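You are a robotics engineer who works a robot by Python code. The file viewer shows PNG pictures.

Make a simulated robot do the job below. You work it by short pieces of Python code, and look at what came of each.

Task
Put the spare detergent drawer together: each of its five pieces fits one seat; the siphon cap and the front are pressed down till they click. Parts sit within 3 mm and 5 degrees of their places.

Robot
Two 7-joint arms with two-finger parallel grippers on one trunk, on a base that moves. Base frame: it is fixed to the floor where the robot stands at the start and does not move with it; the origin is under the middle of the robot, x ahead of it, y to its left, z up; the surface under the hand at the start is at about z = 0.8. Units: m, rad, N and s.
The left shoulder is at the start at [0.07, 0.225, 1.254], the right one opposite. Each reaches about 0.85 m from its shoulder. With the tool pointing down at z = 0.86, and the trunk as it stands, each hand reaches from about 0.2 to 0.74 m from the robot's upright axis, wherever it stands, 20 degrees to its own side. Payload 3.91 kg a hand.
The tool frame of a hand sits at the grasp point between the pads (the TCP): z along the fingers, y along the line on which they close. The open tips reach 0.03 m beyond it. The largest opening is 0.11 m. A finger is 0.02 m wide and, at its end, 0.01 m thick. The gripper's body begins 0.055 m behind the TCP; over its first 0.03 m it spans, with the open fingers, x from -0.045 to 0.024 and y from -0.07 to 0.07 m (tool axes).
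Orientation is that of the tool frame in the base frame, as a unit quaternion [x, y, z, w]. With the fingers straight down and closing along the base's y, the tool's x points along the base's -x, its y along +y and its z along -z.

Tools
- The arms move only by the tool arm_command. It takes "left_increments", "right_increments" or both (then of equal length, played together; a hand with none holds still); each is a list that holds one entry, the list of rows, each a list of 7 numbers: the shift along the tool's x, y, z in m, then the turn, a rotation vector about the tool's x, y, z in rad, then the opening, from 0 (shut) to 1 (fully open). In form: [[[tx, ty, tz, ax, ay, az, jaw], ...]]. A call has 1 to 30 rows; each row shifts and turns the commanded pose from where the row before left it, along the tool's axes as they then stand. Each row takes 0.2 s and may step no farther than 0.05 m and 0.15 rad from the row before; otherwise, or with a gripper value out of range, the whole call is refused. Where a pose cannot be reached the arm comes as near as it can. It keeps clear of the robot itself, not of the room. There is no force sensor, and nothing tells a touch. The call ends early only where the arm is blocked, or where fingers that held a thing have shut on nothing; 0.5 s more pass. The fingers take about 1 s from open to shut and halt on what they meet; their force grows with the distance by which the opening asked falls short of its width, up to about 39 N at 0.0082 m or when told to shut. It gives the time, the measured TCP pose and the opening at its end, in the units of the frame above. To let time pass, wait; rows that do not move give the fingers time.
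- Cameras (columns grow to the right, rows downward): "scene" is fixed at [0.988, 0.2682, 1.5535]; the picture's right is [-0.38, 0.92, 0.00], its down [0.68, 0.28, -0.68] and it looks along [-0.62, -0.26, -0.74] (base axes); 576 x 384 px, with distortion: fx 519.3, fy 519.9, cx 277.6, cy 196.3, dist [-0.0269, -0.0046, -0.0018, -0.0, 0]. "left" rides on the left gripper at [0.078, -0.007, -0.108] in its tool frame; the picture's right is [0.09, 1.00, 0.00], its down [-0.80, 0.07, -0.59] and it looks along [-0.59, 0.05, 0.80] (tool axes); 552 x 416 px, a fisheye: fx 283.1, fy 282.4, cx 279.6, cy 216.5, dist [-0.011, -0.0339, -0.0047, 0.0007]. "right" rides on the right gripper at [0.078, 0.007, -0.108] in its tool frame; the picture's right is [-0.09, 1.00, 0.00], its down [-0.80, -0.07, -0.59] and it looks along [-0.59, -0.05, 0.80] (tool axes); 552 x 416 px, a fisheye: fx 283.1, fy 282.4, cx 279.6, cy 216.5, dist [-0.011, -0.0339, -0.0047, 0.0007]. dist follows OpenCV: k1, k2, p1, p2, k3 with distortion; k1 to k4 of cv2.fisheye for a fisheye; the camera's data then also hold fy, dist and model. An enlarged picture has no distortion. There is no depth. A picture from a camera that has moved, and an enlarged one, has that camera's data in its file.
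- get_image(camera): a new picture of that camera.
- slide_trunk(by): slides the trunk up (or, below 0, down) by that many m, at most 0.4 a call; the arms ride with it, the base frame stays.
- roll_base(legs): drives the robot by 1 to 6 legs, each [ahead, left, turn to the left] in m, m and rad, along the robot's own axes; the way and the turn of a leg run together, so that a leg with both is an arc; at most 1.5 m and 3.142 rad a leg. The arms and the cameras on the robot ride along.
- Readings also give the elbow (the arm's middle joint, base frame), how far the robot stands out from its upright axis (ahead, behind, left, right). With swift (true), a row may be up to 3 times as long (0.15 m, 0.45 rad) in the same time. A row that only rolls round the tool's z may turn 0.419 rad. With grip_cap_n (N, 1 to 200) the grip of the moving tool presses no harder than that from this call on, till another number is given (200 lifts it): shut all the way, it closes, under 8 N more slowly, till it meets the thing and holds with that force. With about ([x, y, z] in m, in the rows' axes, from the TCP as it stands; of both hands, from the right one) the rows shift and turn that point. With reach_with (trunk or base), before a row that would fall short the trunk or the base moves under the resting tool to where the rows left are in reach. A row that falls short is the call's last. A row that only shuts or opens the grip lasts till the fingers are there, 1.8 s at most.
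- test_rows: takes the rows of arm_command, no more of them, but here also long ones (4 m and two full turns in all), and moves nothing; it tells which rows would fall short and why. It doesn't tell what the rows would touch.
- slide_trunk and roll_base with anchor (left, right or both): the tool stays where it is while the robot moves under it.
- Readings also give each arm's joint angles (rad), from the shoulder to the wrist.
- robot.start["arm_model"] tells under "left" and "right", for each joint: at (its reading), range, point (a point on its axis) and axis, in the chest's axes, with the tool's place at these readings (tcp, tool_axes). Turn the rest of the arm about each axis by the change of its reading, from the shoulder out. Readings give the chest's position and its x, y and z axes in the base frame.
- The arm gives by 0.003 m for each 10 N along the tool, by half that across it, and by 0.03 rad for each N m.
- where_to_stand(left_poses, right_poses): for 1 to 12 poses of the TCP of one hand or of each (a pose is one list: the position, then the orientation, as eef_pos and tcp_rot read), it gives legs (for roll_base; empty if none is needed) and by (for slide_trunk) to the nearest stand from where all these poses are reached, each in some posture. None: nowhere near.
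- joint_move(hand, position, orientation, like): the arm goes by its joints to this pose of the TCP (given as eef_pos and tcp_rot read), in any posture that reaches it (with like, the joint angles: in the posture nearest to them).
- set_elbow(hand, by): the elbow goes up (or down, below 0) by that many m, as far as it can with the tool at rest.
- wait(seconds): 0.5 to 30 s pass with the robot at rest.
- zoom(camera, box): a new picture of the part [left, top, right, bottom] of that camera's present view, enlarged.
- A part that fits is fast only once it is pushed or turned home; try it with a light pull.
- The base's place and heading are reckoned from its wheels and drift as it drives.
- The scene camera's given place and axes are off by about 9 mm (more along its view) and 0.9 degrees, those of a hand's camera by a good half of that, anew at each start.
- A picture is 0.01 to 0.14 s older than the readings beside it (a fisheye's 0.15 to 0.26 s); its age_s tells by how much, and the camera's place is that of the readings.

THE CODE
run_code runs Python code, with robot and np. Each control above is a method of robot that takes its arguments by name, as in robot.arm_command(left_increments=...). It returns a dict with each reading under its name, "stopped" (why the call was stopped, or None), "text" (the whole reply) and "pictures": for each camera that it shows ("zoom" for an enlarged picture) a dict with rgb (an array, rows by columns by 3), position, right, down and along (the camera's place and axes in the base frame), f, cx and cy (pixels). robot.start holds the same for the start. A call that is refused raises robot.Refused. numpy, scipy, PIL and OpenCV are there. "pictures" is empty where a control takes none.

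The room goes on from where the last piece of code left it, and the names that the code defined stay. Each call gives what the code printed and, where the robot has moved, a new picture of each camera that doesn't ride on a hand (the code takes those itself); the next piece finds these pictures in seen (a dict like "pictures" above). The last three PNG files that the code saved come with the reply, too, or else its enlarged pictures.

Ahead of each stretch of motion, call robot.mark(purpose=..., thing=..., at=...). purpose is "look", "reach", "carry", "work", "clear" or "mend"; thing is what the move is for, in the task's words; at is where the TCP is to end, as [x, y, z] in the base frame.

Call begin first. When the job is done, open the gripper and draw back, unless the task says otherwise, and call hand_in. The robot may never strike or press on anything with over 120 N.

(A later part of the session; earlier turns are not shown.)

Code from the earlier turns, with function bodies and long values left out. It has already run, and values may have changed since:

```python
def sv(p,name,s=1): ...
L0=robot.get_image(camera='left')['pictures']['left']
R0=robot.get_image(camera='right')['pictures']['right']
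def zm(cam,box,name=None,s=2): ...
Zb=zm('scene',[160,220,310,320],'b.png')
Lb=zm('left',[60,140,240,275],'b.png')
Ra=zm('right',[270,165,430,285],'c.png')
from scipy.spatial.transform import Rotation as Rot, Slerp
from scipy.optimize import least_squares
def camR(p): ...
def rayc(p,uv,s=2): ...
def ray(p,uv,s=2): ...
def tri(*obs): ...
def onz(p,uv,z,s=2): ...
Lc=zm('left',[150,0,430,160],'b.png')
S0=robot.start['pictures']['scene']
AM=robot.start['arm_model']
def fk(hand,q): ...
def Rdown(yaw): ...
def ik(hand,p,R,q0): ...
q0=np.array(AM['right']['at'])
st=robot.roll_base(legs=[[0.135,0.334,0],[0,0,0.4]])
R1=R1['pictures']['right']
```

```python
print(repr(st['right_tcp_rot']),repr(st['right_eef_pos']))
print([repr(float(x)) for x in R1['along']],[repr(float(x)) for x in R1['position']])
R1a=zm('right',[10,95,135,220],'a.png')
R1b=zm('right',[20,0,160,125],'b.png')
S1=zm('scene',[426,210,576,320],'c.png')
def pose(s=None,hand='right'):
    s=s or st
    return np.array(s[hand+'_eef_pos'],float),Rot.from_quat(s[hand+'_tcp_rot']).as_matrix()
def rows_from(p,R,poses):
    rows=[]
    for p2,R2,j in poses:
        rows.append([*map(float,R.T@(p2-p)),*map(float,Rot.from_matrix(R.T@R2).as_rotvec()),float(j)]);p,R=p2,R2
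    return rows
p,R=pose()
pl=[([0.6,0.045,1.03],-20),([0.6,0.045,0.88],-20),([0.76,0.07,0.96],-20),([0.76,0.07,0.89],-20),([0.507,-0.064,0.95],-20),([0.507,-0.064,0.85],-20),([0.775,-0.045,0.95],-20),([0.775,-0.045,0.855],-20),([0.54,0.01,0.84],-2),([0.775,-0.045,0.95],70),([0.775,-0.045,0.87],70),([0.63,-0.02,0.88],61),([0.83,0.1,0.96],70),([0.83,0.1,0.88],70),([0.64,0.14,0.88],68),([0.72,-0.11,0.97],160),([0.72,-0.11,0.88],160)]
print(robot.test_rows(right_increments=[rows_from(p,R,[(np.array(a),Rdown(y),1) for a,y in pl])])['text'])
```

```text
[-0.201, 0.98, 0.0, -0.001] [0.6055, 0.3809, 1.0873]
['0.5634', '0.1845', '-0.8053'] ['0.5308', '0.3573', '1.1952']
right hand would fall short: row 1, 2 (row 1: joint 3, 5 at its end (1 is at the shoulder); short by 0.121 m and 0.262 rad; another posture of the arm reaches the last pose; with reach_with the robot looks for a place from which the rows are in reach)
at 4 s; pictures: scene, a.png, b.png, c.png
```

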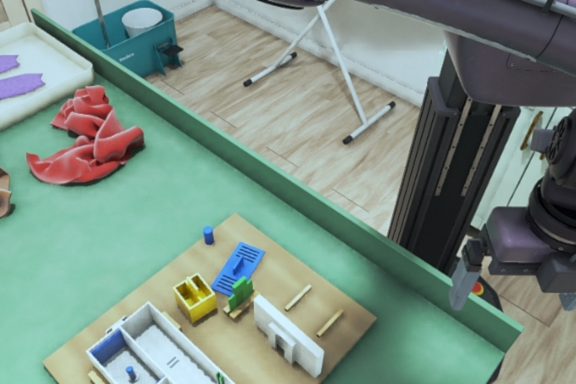

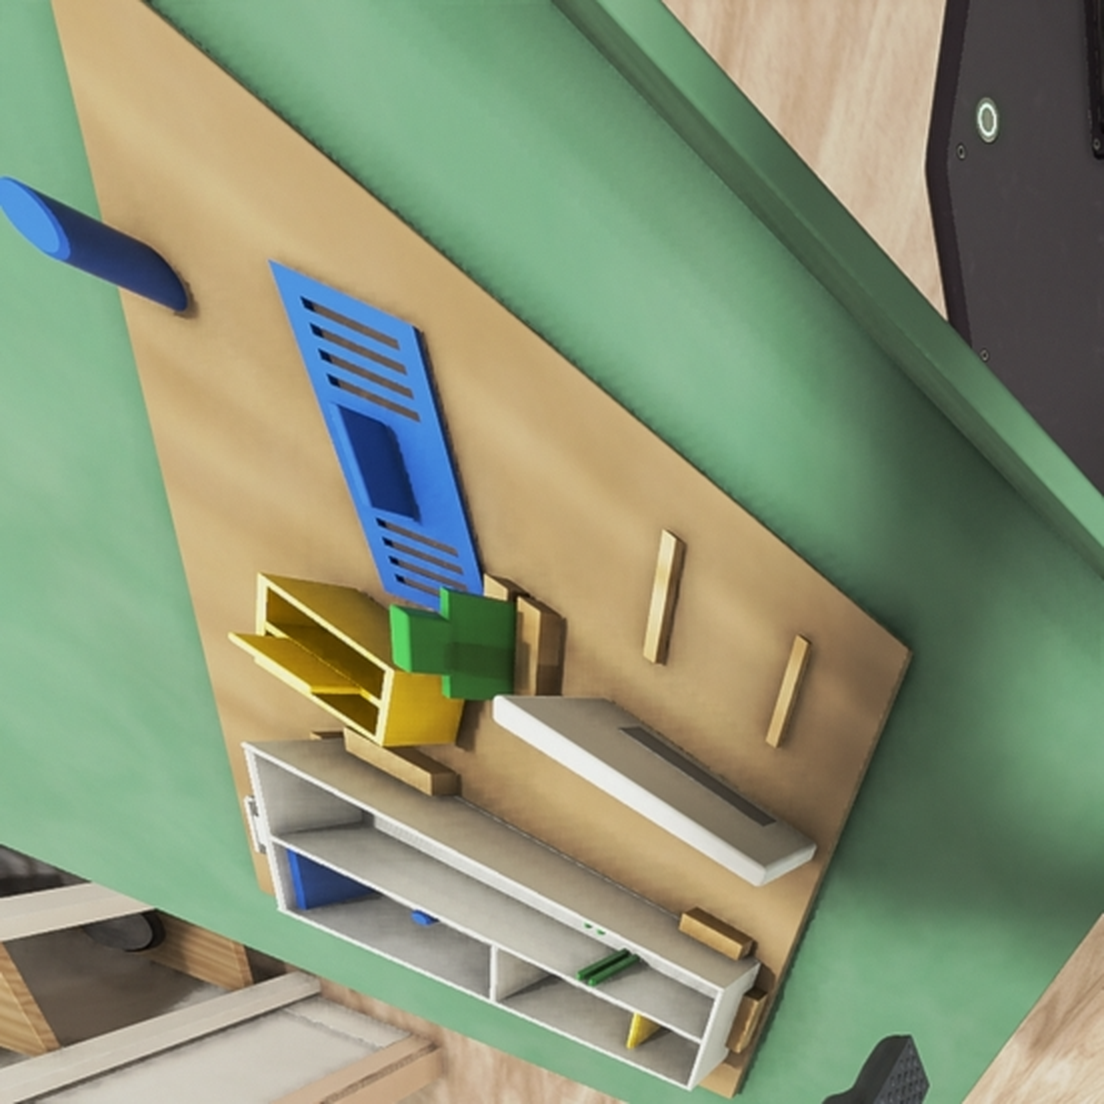

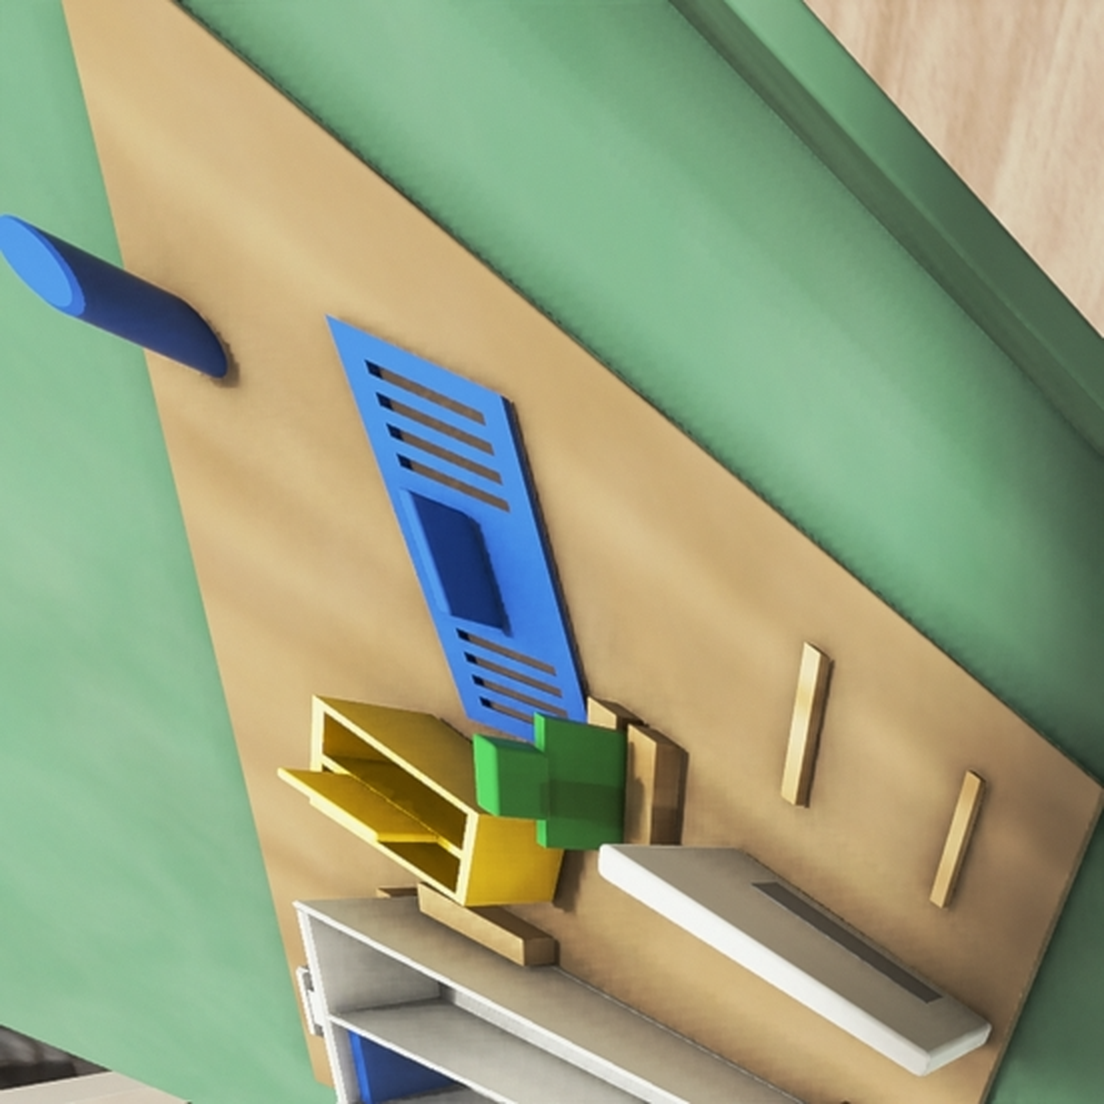

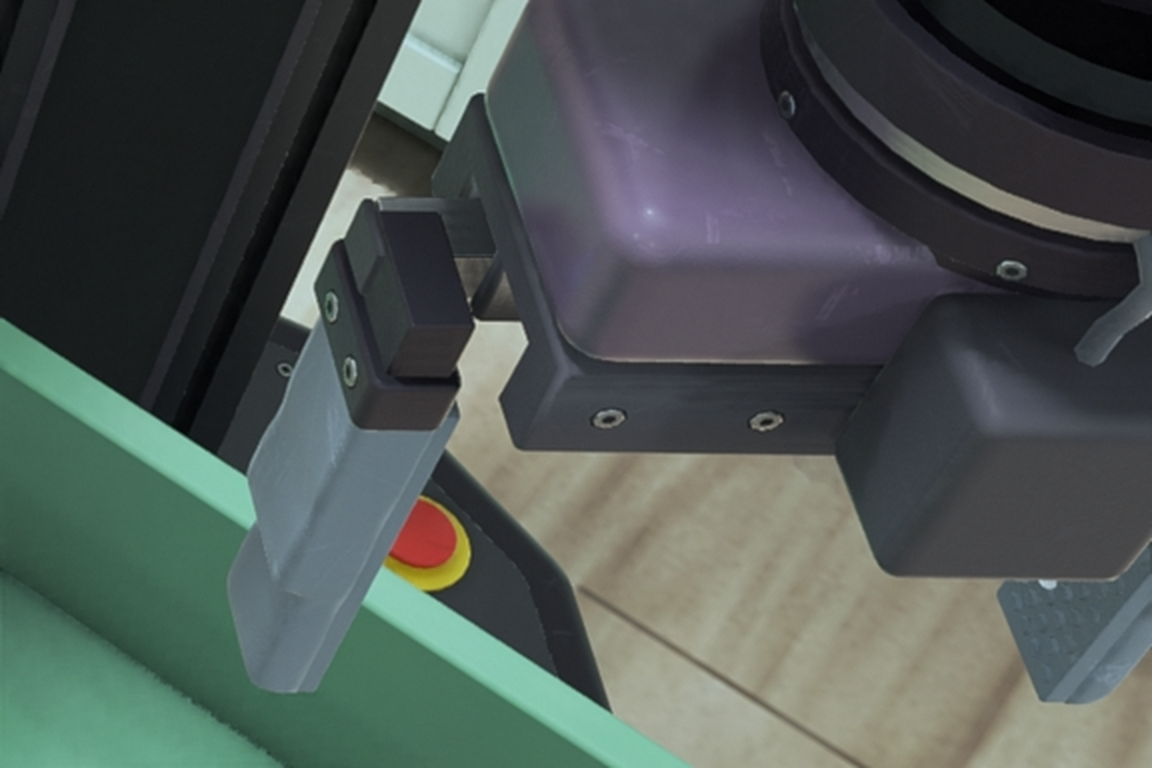

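```python
def tst(pl):
    p,R=pose()
    return robot.test_rows(right_increments=[rows_from(p,R,[(np.array(a),Rdown(y),1) for a,y in pl])])['text']
for z in (1.03,0.99,0.95):
  for y in (-20,0,20,61):
    print(z,y,tst([([0.6,0.045,z],y)]))
def tochest(p,R,s=None):
    s=s or st
    C=np.array(s['chest axes']);return C@(np.array(p)-np.array(s['chest position'])),C@R
q=np.array(st['right_joint angles'])
for a,y in pl:
    q,e,er=ik('right',*tochest(a,Rdown(y)),q);print(a,y,q.round(2),round(e,4),round(er,3))
```

```text
1.03 -20 right hand would fall short: row 1 (row 1: joint 3, 5 at its end (1 is at the shoulder); short by 0.121 m and 0.262 rad; another posture of the arm reaches the last pose; with reach_with the robot looks for a place from which the rows are in reach)
1.03 0 right hand would fall short: row 1 (row 1: joint 3, 5 at its end (1 is at the shoulder); short by 0.121 m and 0.157 rad; another posture of the arm reaches the last pose; with reach_with the robot looks for a place from which the rows are in reach)
1.03 20 right hand would fall short: row 1 (row 1: joint 3, 5 at its end (1 is at the shoulder); short by 0.121 m and 0.017 rad; another posture of the arm reaches the last pose; with reach_with the robot looks for a place from which the rows are in reach)
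1.03 61 right hand would fall short: row 1 (row 1: joint 3, 5 at its end (1 is at the shoulder); short by 0.121 m and 0.244 rad; another posture of the arm reaches the last pose; with reach_with the robot looks for a place from which the rows are in reach)
0.99 -20 right hand would fall short: row 1 (row 1: joint 3, 5 at its end (1 is at the shoulder); short by 0.11 m and 0.227 rad; another posture of the arm reaches the last pose; with reach_with the robot looks for a place from which the rows are in reach)
0.99 0 right hand would fall short: row 1 (row 1: joint 3, 5 at its end (1 is at the shoulder); short by 0.11 m and 0.14 rad; another posture of the arm reaches the last pose; with reach_with the robot looks for a place from which the rows are in reach)
0.99 20 right hand would fall short: row 1 (row 1: joint 3, 5 at its end (1 is at the shoulder); short by 0.11 m and 0.017 rad; another posture of the arm reaches the last pose; with reach_with the robot looks for a place from which the rows are in reach)
0.99 61 right hand would fall short: row 1 (row 1: joint 3, 5 at its end (1 is at the shoulder); short by 0.11 m and 0.209 rad; another posture of the arm reaches the last pose; with reach_with the robot looks for a place from which the rows are in reach)
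0.95 -20 right hand would fall short: row 1 (row 1: joint 3, 5 at its end (1 is at the shoulder); short by 0.091 m and 0.175 rad; another posture of the arm reaches the last pose; with reach_with the robot looks for a place from which the rows are in reach)
0.95 0 right hand would fall short: row 1 (row 1: joint 3, 5 at its end (1 is at the shoulder); short by 0.091 m and 0.105 rad; another posture of the arm reaches the last pose; with reach_with the robot looks for a place from which the rows are in reach)
0.95 20 right hand would fall short: row 1 (row 1: joint 3, 5 at its end (1 is at the shoulder); short by 0.091 m and 0.0 rad; another posture of the arm reaches the last pose; with reach_with the robot looks for a place from which the rows are in reach)
0.95 61 right hand would fall short: row 1 (row 1: joint 3, 5 at its end (1 is at the shoulder); short by 0.091 m and 0.175 rad; another posture of the arm reaches the last pose; with reach_with the robot looks for a place from which the rows are in reach)
[0.6, 0.045, 1.03] -20 [ 2.48  1.42 -2.57  1.95 -1.47  0.09  2.79] 0.0788 0.028
[0.6, 0.045, 0.88] -20 [ 1.93  1.69 -2.28  1.97 -1.26 -0.18  2.6 ] 0.0 0.0
[0.76, 0.07, 0.96] -20 [ 2.02  1.17 -2.3   1.43 -1.28  0.21  2.56] 0.0 0.0
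[0.76, 0.07, 0.89] -20 [ 1.81  1.13 -2.27  1.37 -1.11  0.19  2.57] 0.0 0.0
[0.507, -0.064, 0.95] -20 [ 1.2   2.21 -1.54  2.18 -1.22  0.02  2.31] 0.0 0.0
[0.507, -0.064, 0.85] -20 [ 1.15  2.02 -1.85  2.03 -0.89 -0.11  2.27] 0.0 0.0
[0.775, -0.045, 0.95] -20 [ 1.95  1.26 -2.27  1.14 -1.31  0.24  2.2 ] 0.0 0.0
[0.775, -0.045, 0.855] -20 [ 1.65  1.17 -2.27  1.05 -1.03  0.32  2.28] 0.0 0.0
[0.54, 0.01, 0.84] -2 [ 1.56  1.85 -2.12  2.05 -1.06 -0.25  2.15] 0.0 0.0
[0.775, -0.045, 0.95] 70 [ 1.97  1.25 -2.3   1.14 -1.3   0.25  0.63] 0.0 0.0
[0.775, -0.045, 0.87] 70 [ 1.7   1.19 -2.27  1.07 -1.07  0.31  0.7 ] 0.0 0.0
[0.63, -0.02, 0.88] 61 [ 1.65  1.7  -2.01  1.77 -1.23 -0.08  0.97] 0.0 0.0
[0.83, 0.1, 0.96] 70 [ 1.86  0.88 -2.28  1.04 -1.23  0.4   0.92] 0.0 0.0
[0.83, 0.1, 0.88] 70 [ 1.66  0.83 -2.27  0.96 -1.07  0.4   0.96] 0.0 0.0
[0.64, 0.14, 0.88] 68 [ 1.81  1.29 -2.23  1.9  -1.14 -0.07  1.37] 0.0 0.0
[0.72, -0.11, 0.97] 160 [ 2.38  1.51 -2.51  1.23 -1.47  0.08 -1.11] 0.0004 0.0
[0.72, -0.11, 0.88] 160 [ 1.84  1.45 -2.29  1.2  -1.15  0.19 -1.04] 0.0 0.0
at 4 s; pictures: scene
```

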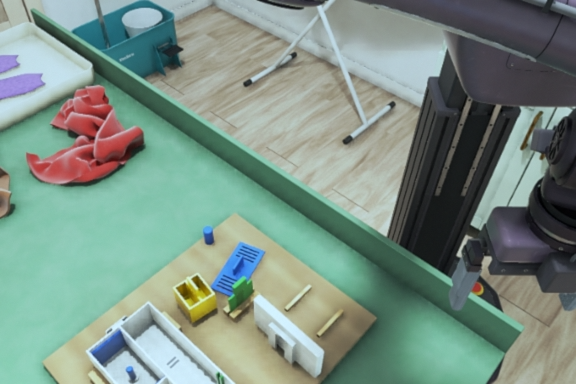

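```python
pl=[([0.603,0.22,1.01],0),([0.6,0.045,0.95],-20)]+pl[1:]
for up in (0,0.04,0.07,0.1):
    print(up,tst([(np.array(a)-[0,0,up],y) for a,y in pl]))
    print('  ',tst([(np.array(a)-[0,0,up],y) for a,y in pl[:2]]))
for up in (0.05,0.08):
    q=np.array(st['right_joint angles'])
    for a,y in pl:
        q,e,er=ik('right',*tochest(np.array(a)-[0,0,up],Rdown(y)),q);print(up,a,y,q.round(2),round(e,4),round(er,3))
```

```text
0 right hand would fall short: row 2, 3 (row 2: joint 3, 5 at its end (1 is at the shoulder); short by 0.082 m and 0.157 rad; another posture of the arm reaches the last pose; with reach_with the robot looks for a place from which the rows are in reach)
   right hand would fall short: row 2 (row 2: joint 3, 5 at its end (1 is at the shoulder); short by 0.082 m and 0.157 rad; another posture of the arm reaches the last pose; with reach_with the robot looks for a place from which the rows are in reach)
0.04 every row is in reach
   every row is in reach
0.07 every row is in reach
   every row is in reach
0.1 every row is in reach
   every row is in reach
0.05 [0.603, 0.22, 1.01] 0 [ 2.07  1.11 -2.27  2.13 -1.26  0.06  2.93] 0.0 0.0
0.05 [0.6, 0.045, 0.95] -20 [ 1.73  1.7  -2.03  2.01 -1.31 -0.14  2.62] 0.0 0.0
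0.05 [0.6, 0.045, 0.88] -20 [ 1.6   1.58 -2.16  1.89 -1.03 -0.17  2.59] 0.0 0.0
0.05 [0.76, 0.07, 0.96] -20 [ 1.82  1.16 -2.2   1.39 -1.19  0.17  2.55] 0.0 0.0
0.05 [0.76, 0.07, 0.89] -20 [ 1.64  1.09 -2.22  1.29 -1.    0.18  2.57] 0.0 0.0
0.05 [0.507, -0.064, 0.95] -20 [ 1.38  2.15 -1.81  2.11 -1.18 -0.11  2.25] 0.0 0.0
0.05 [0.507, -0.064, 0.85] -20 [ 1.35  1.93 -2.14  1.92 -0.8  -0.17  2.22] 0.0 0.0
0.05 [0.775, -0.045, 0.95] -20 [ 1.72  1.24 -2.15  1.09 -1.2   0.24  2.21] 0.0 0.0
0.05 [0.775, -0.045, 0.855] -20 [ 1.42  1.11 -2.15  0.93 -0.93  0.34  2.29] 0.0 0.0
0.05 [0.54, 0.01, 0.84] -2 [ 1.36  1.7  -2.14  1.95 -0.82 -0.23  2.15] 0.0 0.0
0.05 [0.775, -0.045, 0.95] 70 [ 1.79  1.23 -2.26  1.11 -1.16  0.28  0.67] 0.0 0.0
0.05 [0.775, -0.045, 0.87] 70 [ 1.52  1.12 -2.25  0.99 -0.93  0.35  0.74] 0.0 0.0
0.05 [0.63, -0.02, 0.88] 61 [ 1.6   1.62 -2.14  1.7  -1.03 -0.07  0.97] 0.0 0.0
0.05 [0.83, 0.1, 0.96] 70 [ 1.69  0.87 -2.18  0.98 -1.18  0.34  0.91] 0.0 0.0
0.05 [0.83, 0.1, 0.88] 70 [ 1.49  0.78 -2.17  0.83 -1.01  0.38  0.93] 0.0 0.0
0.05 [0.64, 0.14, 0.88] 68 [ 1.59  1.24 -2.15  1.81 -1.02 -0.12  1.33] 0.0 0.0
0.05 [0.72, -0.11, 0.97] 160 [ 1.98  1.5  -2.27  1.22 -1.31  0.12 -1.09] 0.0 0.0
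0.05 [0.72, -0.11, 0.88] 160 [ 1.62  1.37 -2.27  1.13 -0.97  0.27 -0.97] 0.0 0.0
0.08 [0.603, 0.22, 1.01] 0 [ 1.91  1.12 -2.18  2.09 -1.23 -0.02  2.89] 0.0 0.0
0.08 [0.6, 0.045, 0.95] -20 [ 1.77  1.66 -2.18  1.96 -1.2  -0.17  2.6 ] 0.0 0.0
0.08 [0.6, 0.045, 0.88] -20 [ 1.59  1.51 -2.27  1.83 -0.91 -0.16  2.59] 0.0 0.0
0.08 [0.76, 0.07, 0.96] -20 [ 1.72  1.14 -2.17  1.35 -1.13  0.16  2.55] 0.0 0.0
0.08 [0.76, 0.07, 0.89] -20 [ 1.53  1.05 -2.18  1.23 -0.95  0.18  2.57] 0.0 0.0
0.08 [0.507, -0.064, 0.95] -20 [ 1.35  2.09 -1.9   2.06 -1.06 -0.14  2.24] 0.0 0.0
0.08 [0.507, -0.064, 0.85] -20 [ 1.29  1.83 -2.21  1.85 -0.67 -0.15  2.25] 0.0 0.0
0.08 [0.775, -0.045, 0.95] -20 [ 1.59  1.21 -2.09  1.05 -1.13  0.25  2.21] 0.0 0.0
0.08 [0.775, -0.045, 0.855] -20 [ 1.29  1.05 -2.08  0.84 -0.88  0.36  2.28] 0.0 0.0
0.08 [0.54, 0.01, 0.84] -2 [ 1.23  1.61 -2.13  1.87 -0.7  -0.22  2.17] 0.0 0.0
0.08 [0.775, -0.045, 0.95] 70 [ 1.7   1.19 -2.27  1.07 -1.07  0.31  0.7 ] 0.0 0.0
0.08 [0.775, -0.045, 0.87] 70 [ 1.42  1.07 -2.24  0.91 -0.84  0.39  0.77] 0.0 0.0
0.08 [0.63, -0.02, 0.88] 61 [ 1.51  1.55 -2.17  1.65 -0.91 -0.05  0.99] 0.0 0.0
0.08 [0.83, 0.1, 0.96] 70 [ 1.61  0.85 -2.15  0.93 -1.13  0.34  0.91] 0.0 0.0
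0.08 [0.83, 0.1, 0.88] 70 [ 1.4   0.73 -2.16  0.73 -0.96  0.4   0.92] 0.0 0.0
0.08 [0.64, 0.14, 0.88] 68 [ 1.49  1.19 -2.14  1.75 -0.95 -0.13  1.31] 0.0 0.0
0.08 [0.72, -0.11, 0.97] 160 [ 1.82  1.47 -2.22  1.2  -1.2   0.16 -1.06] 0.0 0.0
0.08 [0.72, -0.11, 0.88] 160 [ 1.49  1.31 -2.26  1.08 -0.86  0.31 -0.92] 0.0 0.0
at 4 s; pictures: scene
```

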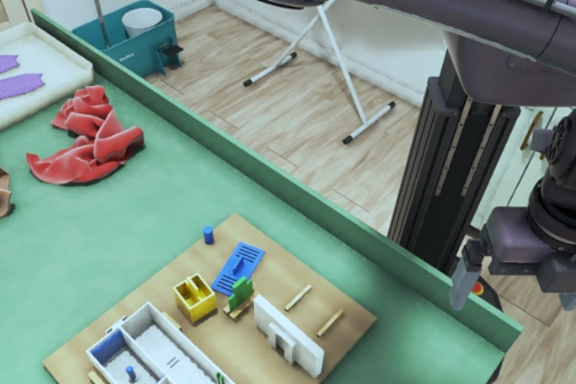

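```python
from scipy.interpolate import PchipInterpolator
def plan(p0,R0,j0,wps,v=0.035,w=0.13,nmin=2,jspan=(0,1)):
    # wps: list of (pos,R,jaw); smooth path through them with eased ends
    P=np.array([p0]+[np.array(a[0],float) for a in wps]);Rs=[R0]+[a[1] for a in wps];J=[j0]+[a[2] for a in wps]
    d=[max(np.linalg.norm(P[i+1]-P[i])/v,Rot.from_matrix(Rs[i].T@Rs[i+1]).magnitude()/w,1e-3) for i in range(len(wps))]
    s=np.r_[0,np.cumsum(d)]
    fp=PchipInterpolator(s,P);fr=Slerp(s,Rot.from_matrix(np.array(Rs)))
    n=max(nmin,int(np.ceil(s[-1]))+1)
    while True:
        wt=np.ones(n)
        if n>=3: wt[0]=wt[-1]=0.5
        if n>=7: wt[0]=wt[-1]=0.35;wt[1]=wt[-2]=0.75
        t=np.minimum(np.cumsum(wt)/wt.sum()*s[-1],s[-1])
        poses=[(fp(x),fr(x).as_matrix(),np.interp(x,s,J)) for x in t]
        rows=rows_from(p0,R0,poses);A=np.array(rows)
        if np.linalg.norm(A[:,:3],axis=1).max()<min(0.049,v*1.35) and np.linalg.norm(A[:,3:6],axis=1).max()<0.148: return rows
        n+=1
JAW=1.0;LOG=[]
def go(wps,test=True,**kw):
    global st,JAW
    ex={k:kw.pop(k) for k in list(kw) if k in('grip_cap_n',)}
    p,R=pose()
    rows=plan(p,R,JAW,wps,**kw)
    assert len(rows)<=30,len(rows)
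    if test:
        t=robot.test_rows(right_increments=[rows])['text']
        if 'every row' not in t: print(t);raise RuntimeError('reach')
    st=robot.arm_command(right_increments=[rows],**ex);JAW=wps[-1][2]
    p,R=pose()
    print('rows',len(rows),'stop',st['stopped'],'pos',p,'err mm',(p-np.array(wps[-1][0]))*1000,'rot err deg',np.degrees(Rot.from_matrix(R@wps[-1][1].T).as_rotvec()).round(2),'open',st['right_opening'],'q',st['right_joint angles'],'chest',st['chest position'])
    LOG.append((wps[-1],st))
V={}
def snap(key,box=None,name=None,cam='right',s=2):
    p=robot.get_image(camera=cam)['pictures'][cam] if box is None else robot.zoom(camera=cam,box=[int(round(b)) for b in box])['pictures']['zoom']
    p=dict(p);p['st']={k:v for k,v in st.items() if k!='pictures'};p['cam']=cam;V[key]=p
    if name: sv(p,name,s)
    return p
for k,p in (('R1',R1),('R1a',R1a),('R1b',R1b)):
    p['st']={k:v for k,v in st.items() if k!='pictures'};p['cam']='right';V[k]=p
robot.mark(purpose='reach',thing='green divider of the detergent drawer',at=[0.603,0.13,1.02])
st=robot.slide_trunk(by=0.07,anchor='right');print(st['right_eef_pos'],st['stopped'],st['right_joint angles'])
go([([0.603,0.13,1.02],Rdown(-8),1.0)])
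snap('A',None,'a.png')
```

```text
[0.6061, 0.3802, 1.0868] None [1.934, 0.623, -1.929, 1.895, -1.346, 0.232, 2.817]
rows 9 stop None pos [0.6026 0.1297 1.0186] err mm [-0.4 -0.3 -1.4] rot err deg [0.24 0.1  0.09] open 0.1098 q [2.011, 1.491, -2.169, 2.133, -1.412, -0.056, 2.744] chest [0.1405, 0.3307, 1.3228]
at 8 s; pictures: scene, a.png
```

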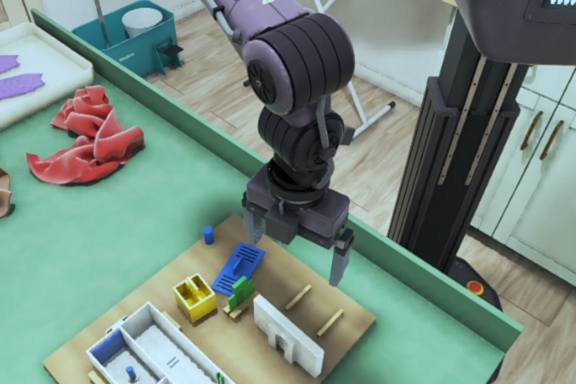

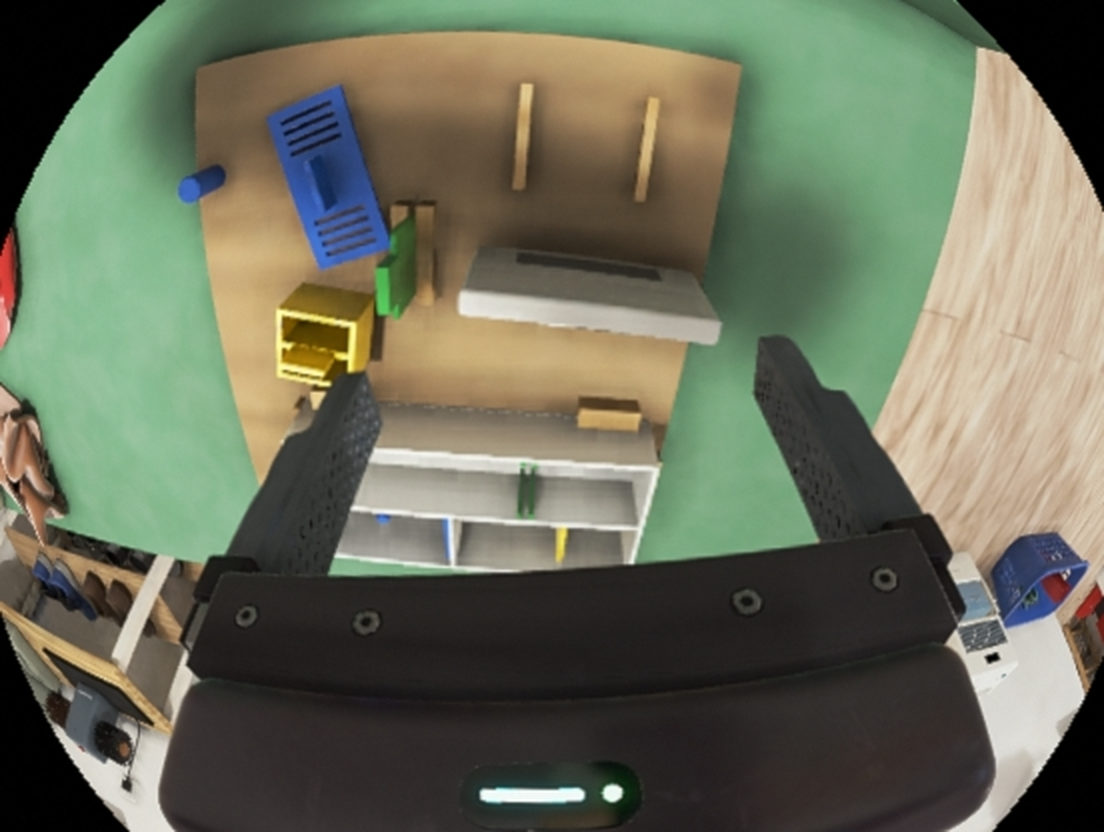

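```python
snap('A1',[170,160,340,300],'a.png')
snap('A2',[125,85,235,195],'b.png')
snap('A3',[220,25,380,185],'c.png')
snap('A4',[80,25,200,140])
snap('AS',[225,185,375,285],cam='scene')
for k in ('A','A1','A2','A3'): print({a:b for a,b in V[k].items() if a not in('rgb','st')})
```

```text
{'position': array([0.5263, 0.1468, 1.1269]), 'right': array([0.2256, 0.9742, 0.0026]), 'down': array([ 0.7846, -0.1832,  0.5923]), 'along': array([ 0.5775, -0.1316, -0.8058]), 'f': 283.1, 'cx': 279.6, 'cy': 216.5, 'fy': 282.4, 'dist': array([-0.011 , -0.0339, -0.0047,  0.0007]), 'model': 'fisheye', 'age_s': 0.231, 'cam': 'right'}
{'position': array([0.5263, 0.1468, 1.1269]), 'right': array([0.2256, 0.9742, 0.0026]), 'down': array([ 0.7846, -0.1832,  0.5923]), 'along': array([ 0.5775, -0.1316, -0.8058]), 'f': 852.8, 'cx': 361.0, 'cy': 229.5, 'age_s': 0.231, 'cam': 'right'}
{'position': array([0.5263, 0.1468, 1.1269]), 'right': array([0.2256, 0.9742, 0.0026]), 'down': array([ 0.7846, -0.1832,  0.5923]), 'along': array([ 0.5775, -0.1316, -0.8058]), 'f': 1059.5, 'cx': 720.7, 'cy': 623.8, 'age_s': 0.231, 'cam': 'right'}
{'position': array([0.5263, 0.1468, 1.1269]), 'right': array([0.2256, 0.9742, 0.0026]), 'down': array([ 0.7846, -0.1832,  0.5923]), 'along': array([ 0.5775, -0.1316, -0.8058]), 'f': 720.0, 'cx': 204.2, 'cy': 632.5, 'age_s': 0.231, 'cam': 'right'}
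at 8 s; pictures: a.png, b.png, c.png
```

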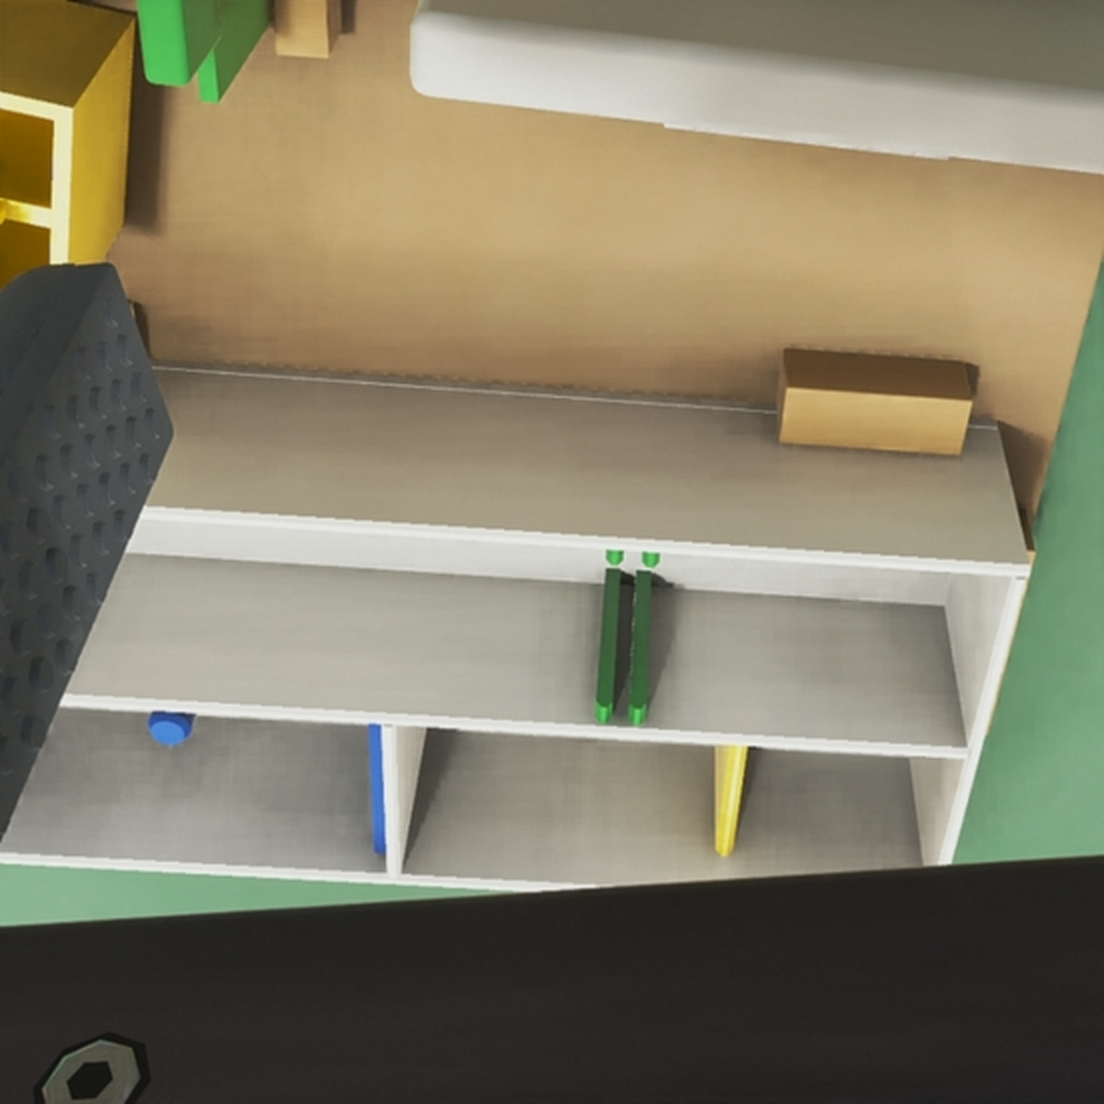

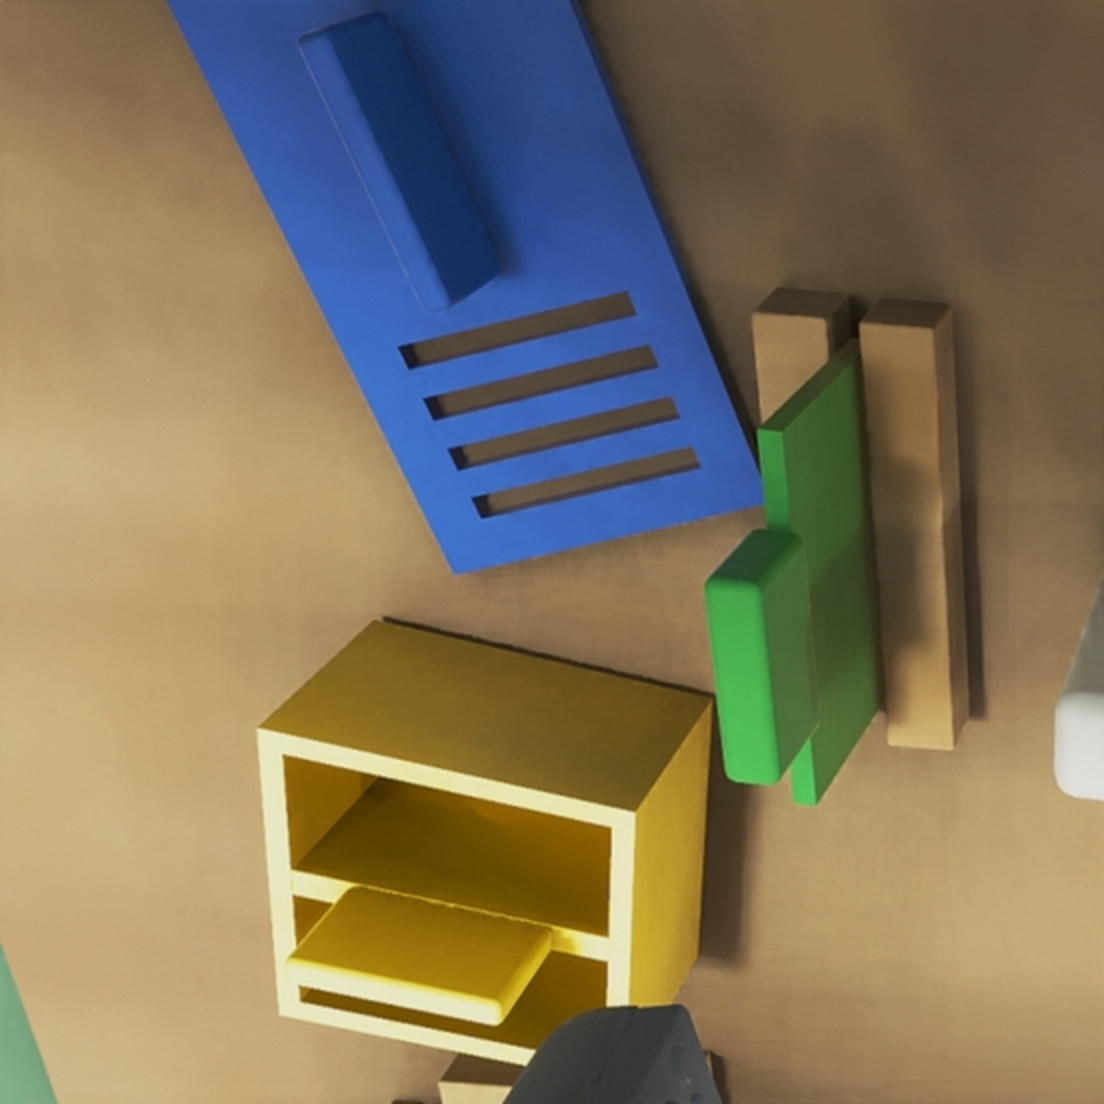

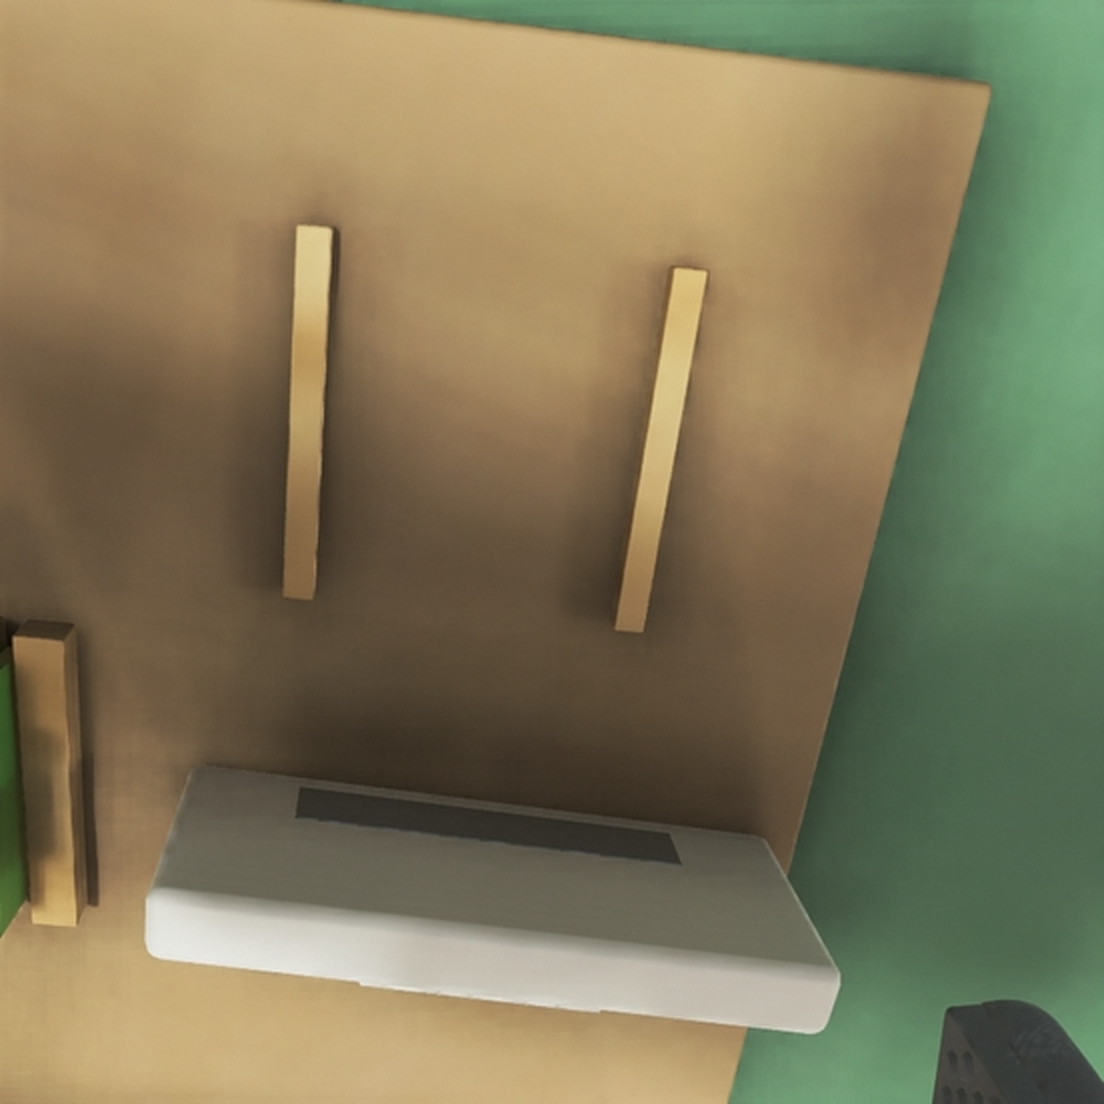

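```python
snap('FL',[110,175,210,290]);snap('FR',[365,160,470,280]);snap('SL',[105,270,205,350]);snap('SR',[355,255,460,335])
print(tri((V['A2'],(742,682)),(V['R1b'],(486,775))),tri((V['A2'],(742,682)),(Zb,(608,472))))
robot.mark(purpose='reach',thing='green divider',at=[0.602,0.045,0.95])
go([([0.602,0.045,0.95],Rdown(-19.6),0.3)])
snap('B',None,'a.png')
snap('B1',[150,110,310,270],'b.png')
snap('B2',[70,0,280,180],'c.png')
```

```text
(array([0.6019, 0.0432, 0.88  ]), array([0.5275, 0.5275])) (array([0.6023, 0.0429, 0.8768]), array([0.8601, 0.8601]))
rows 5 stop None pos [0.602  0.0442 0.9515] err mm [ 0.  -0.8  1.5] rot err deg [-0.15 -0.21 -0.1 ] open 0.0335 q [1.874, 1.695, -2.222, 1.984, -1.26, -0.178, 2.594] chest [0.14, 0.3302, 1.3233]
at 10 s; pictures: scene, a.png, b.png, c.png
```

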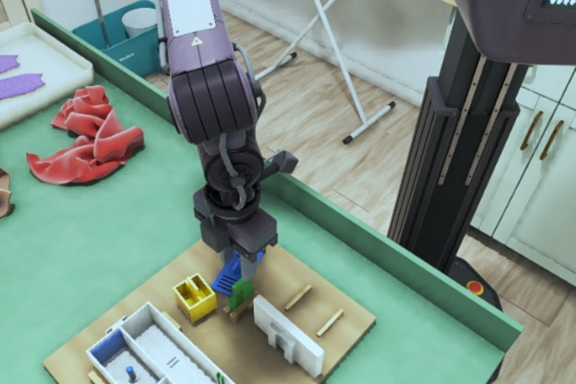

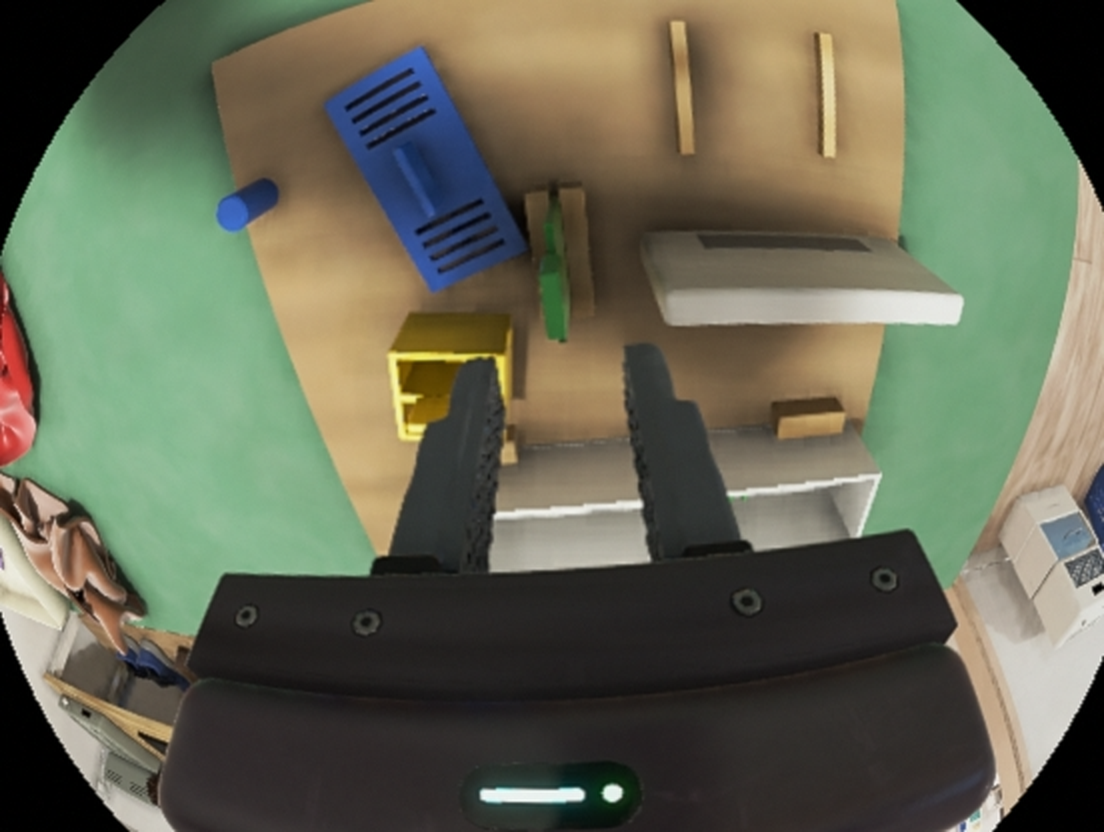

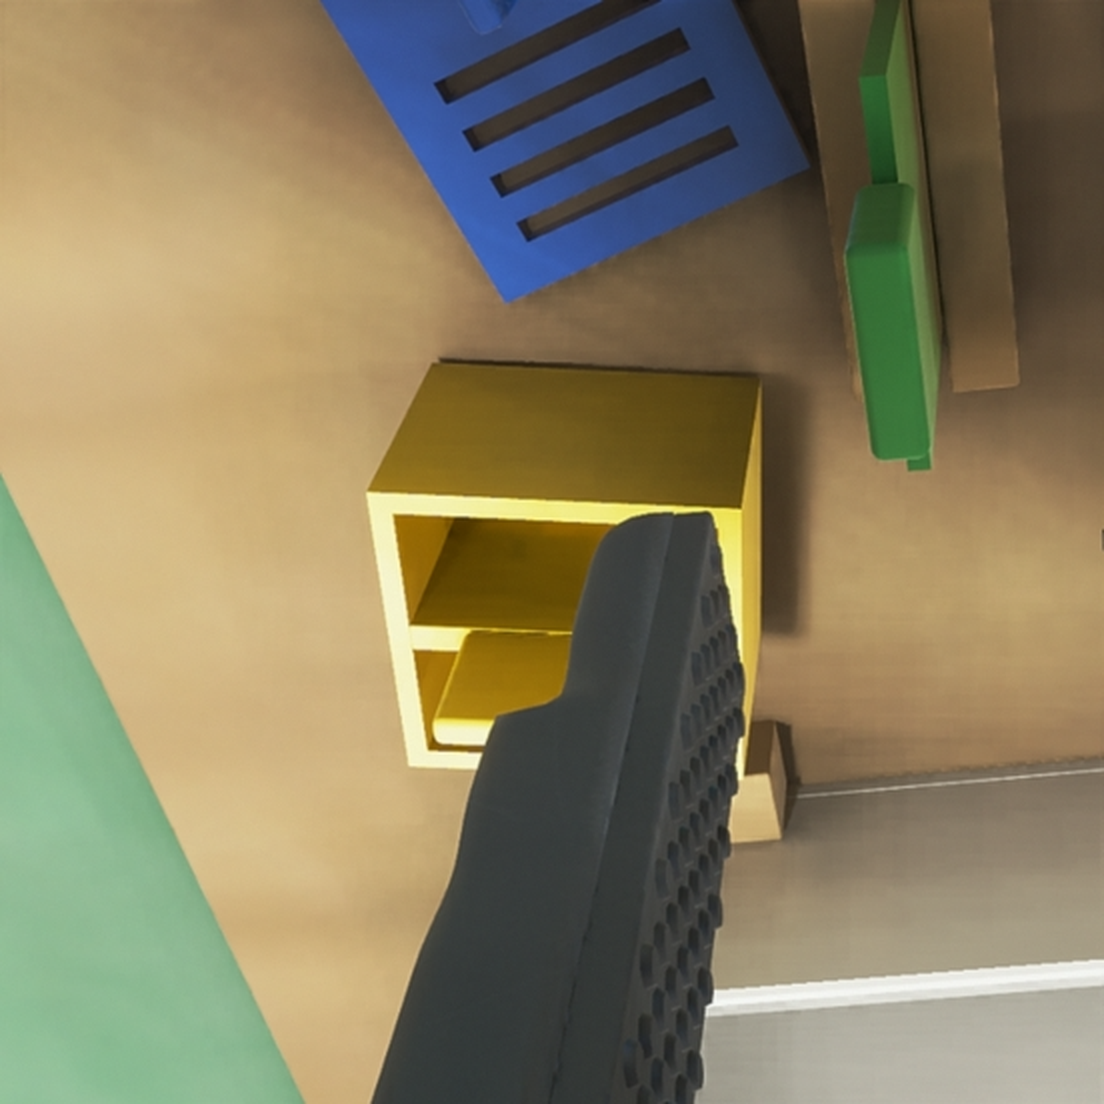

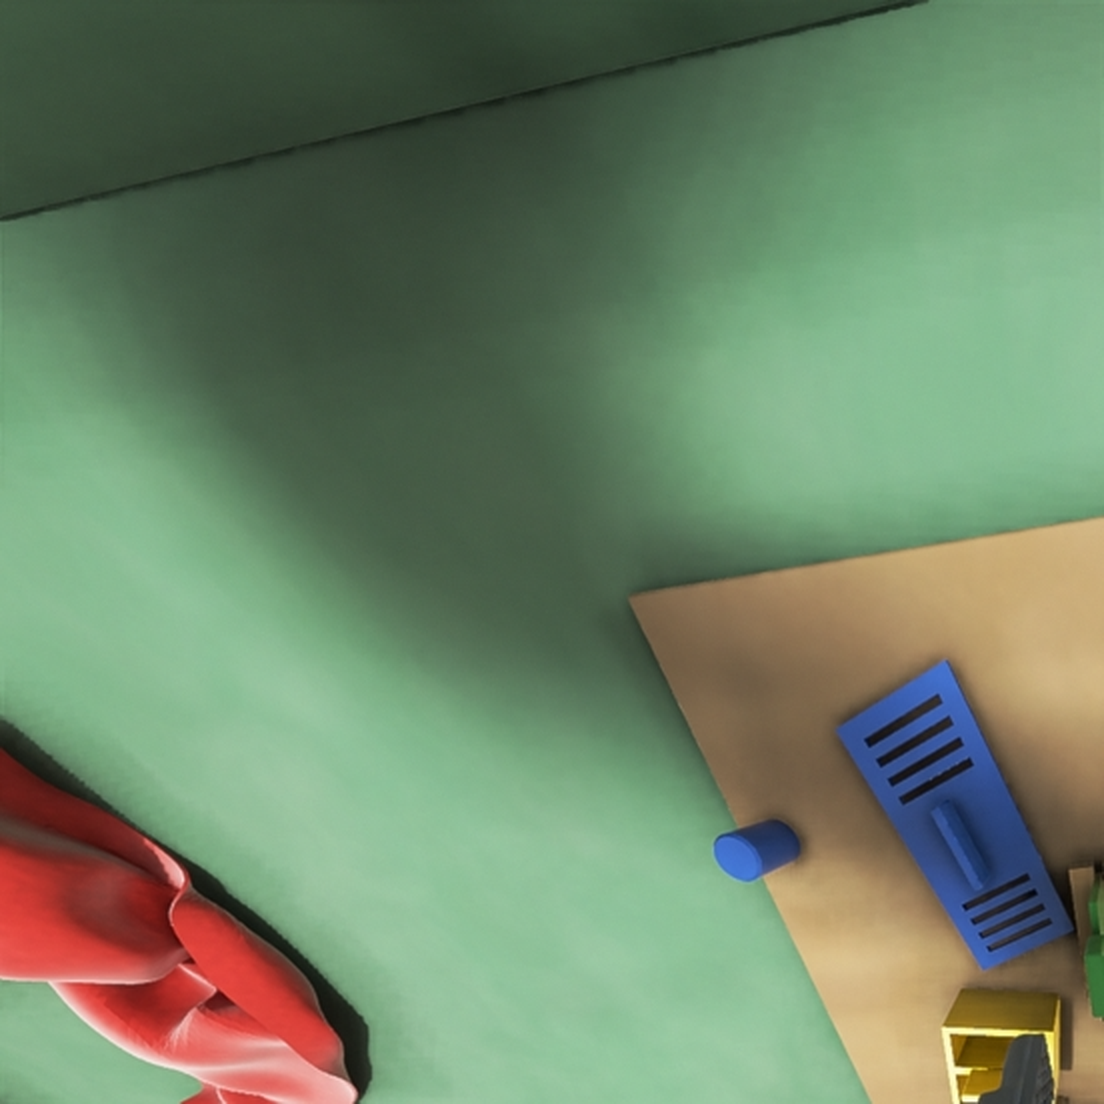

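```python
snap('B3',[225,85,340,215],'a.png')
snap('B4',[315,100,490,275],'b.png')
snap('B5',[155,20,270,150],'c.png')
snap('B6',[325,5,430,90])
snap('BS',[170,215,314,311],cam='scene')
```

```text
at 10 s; pictures: a.png, b.png, c.png
```

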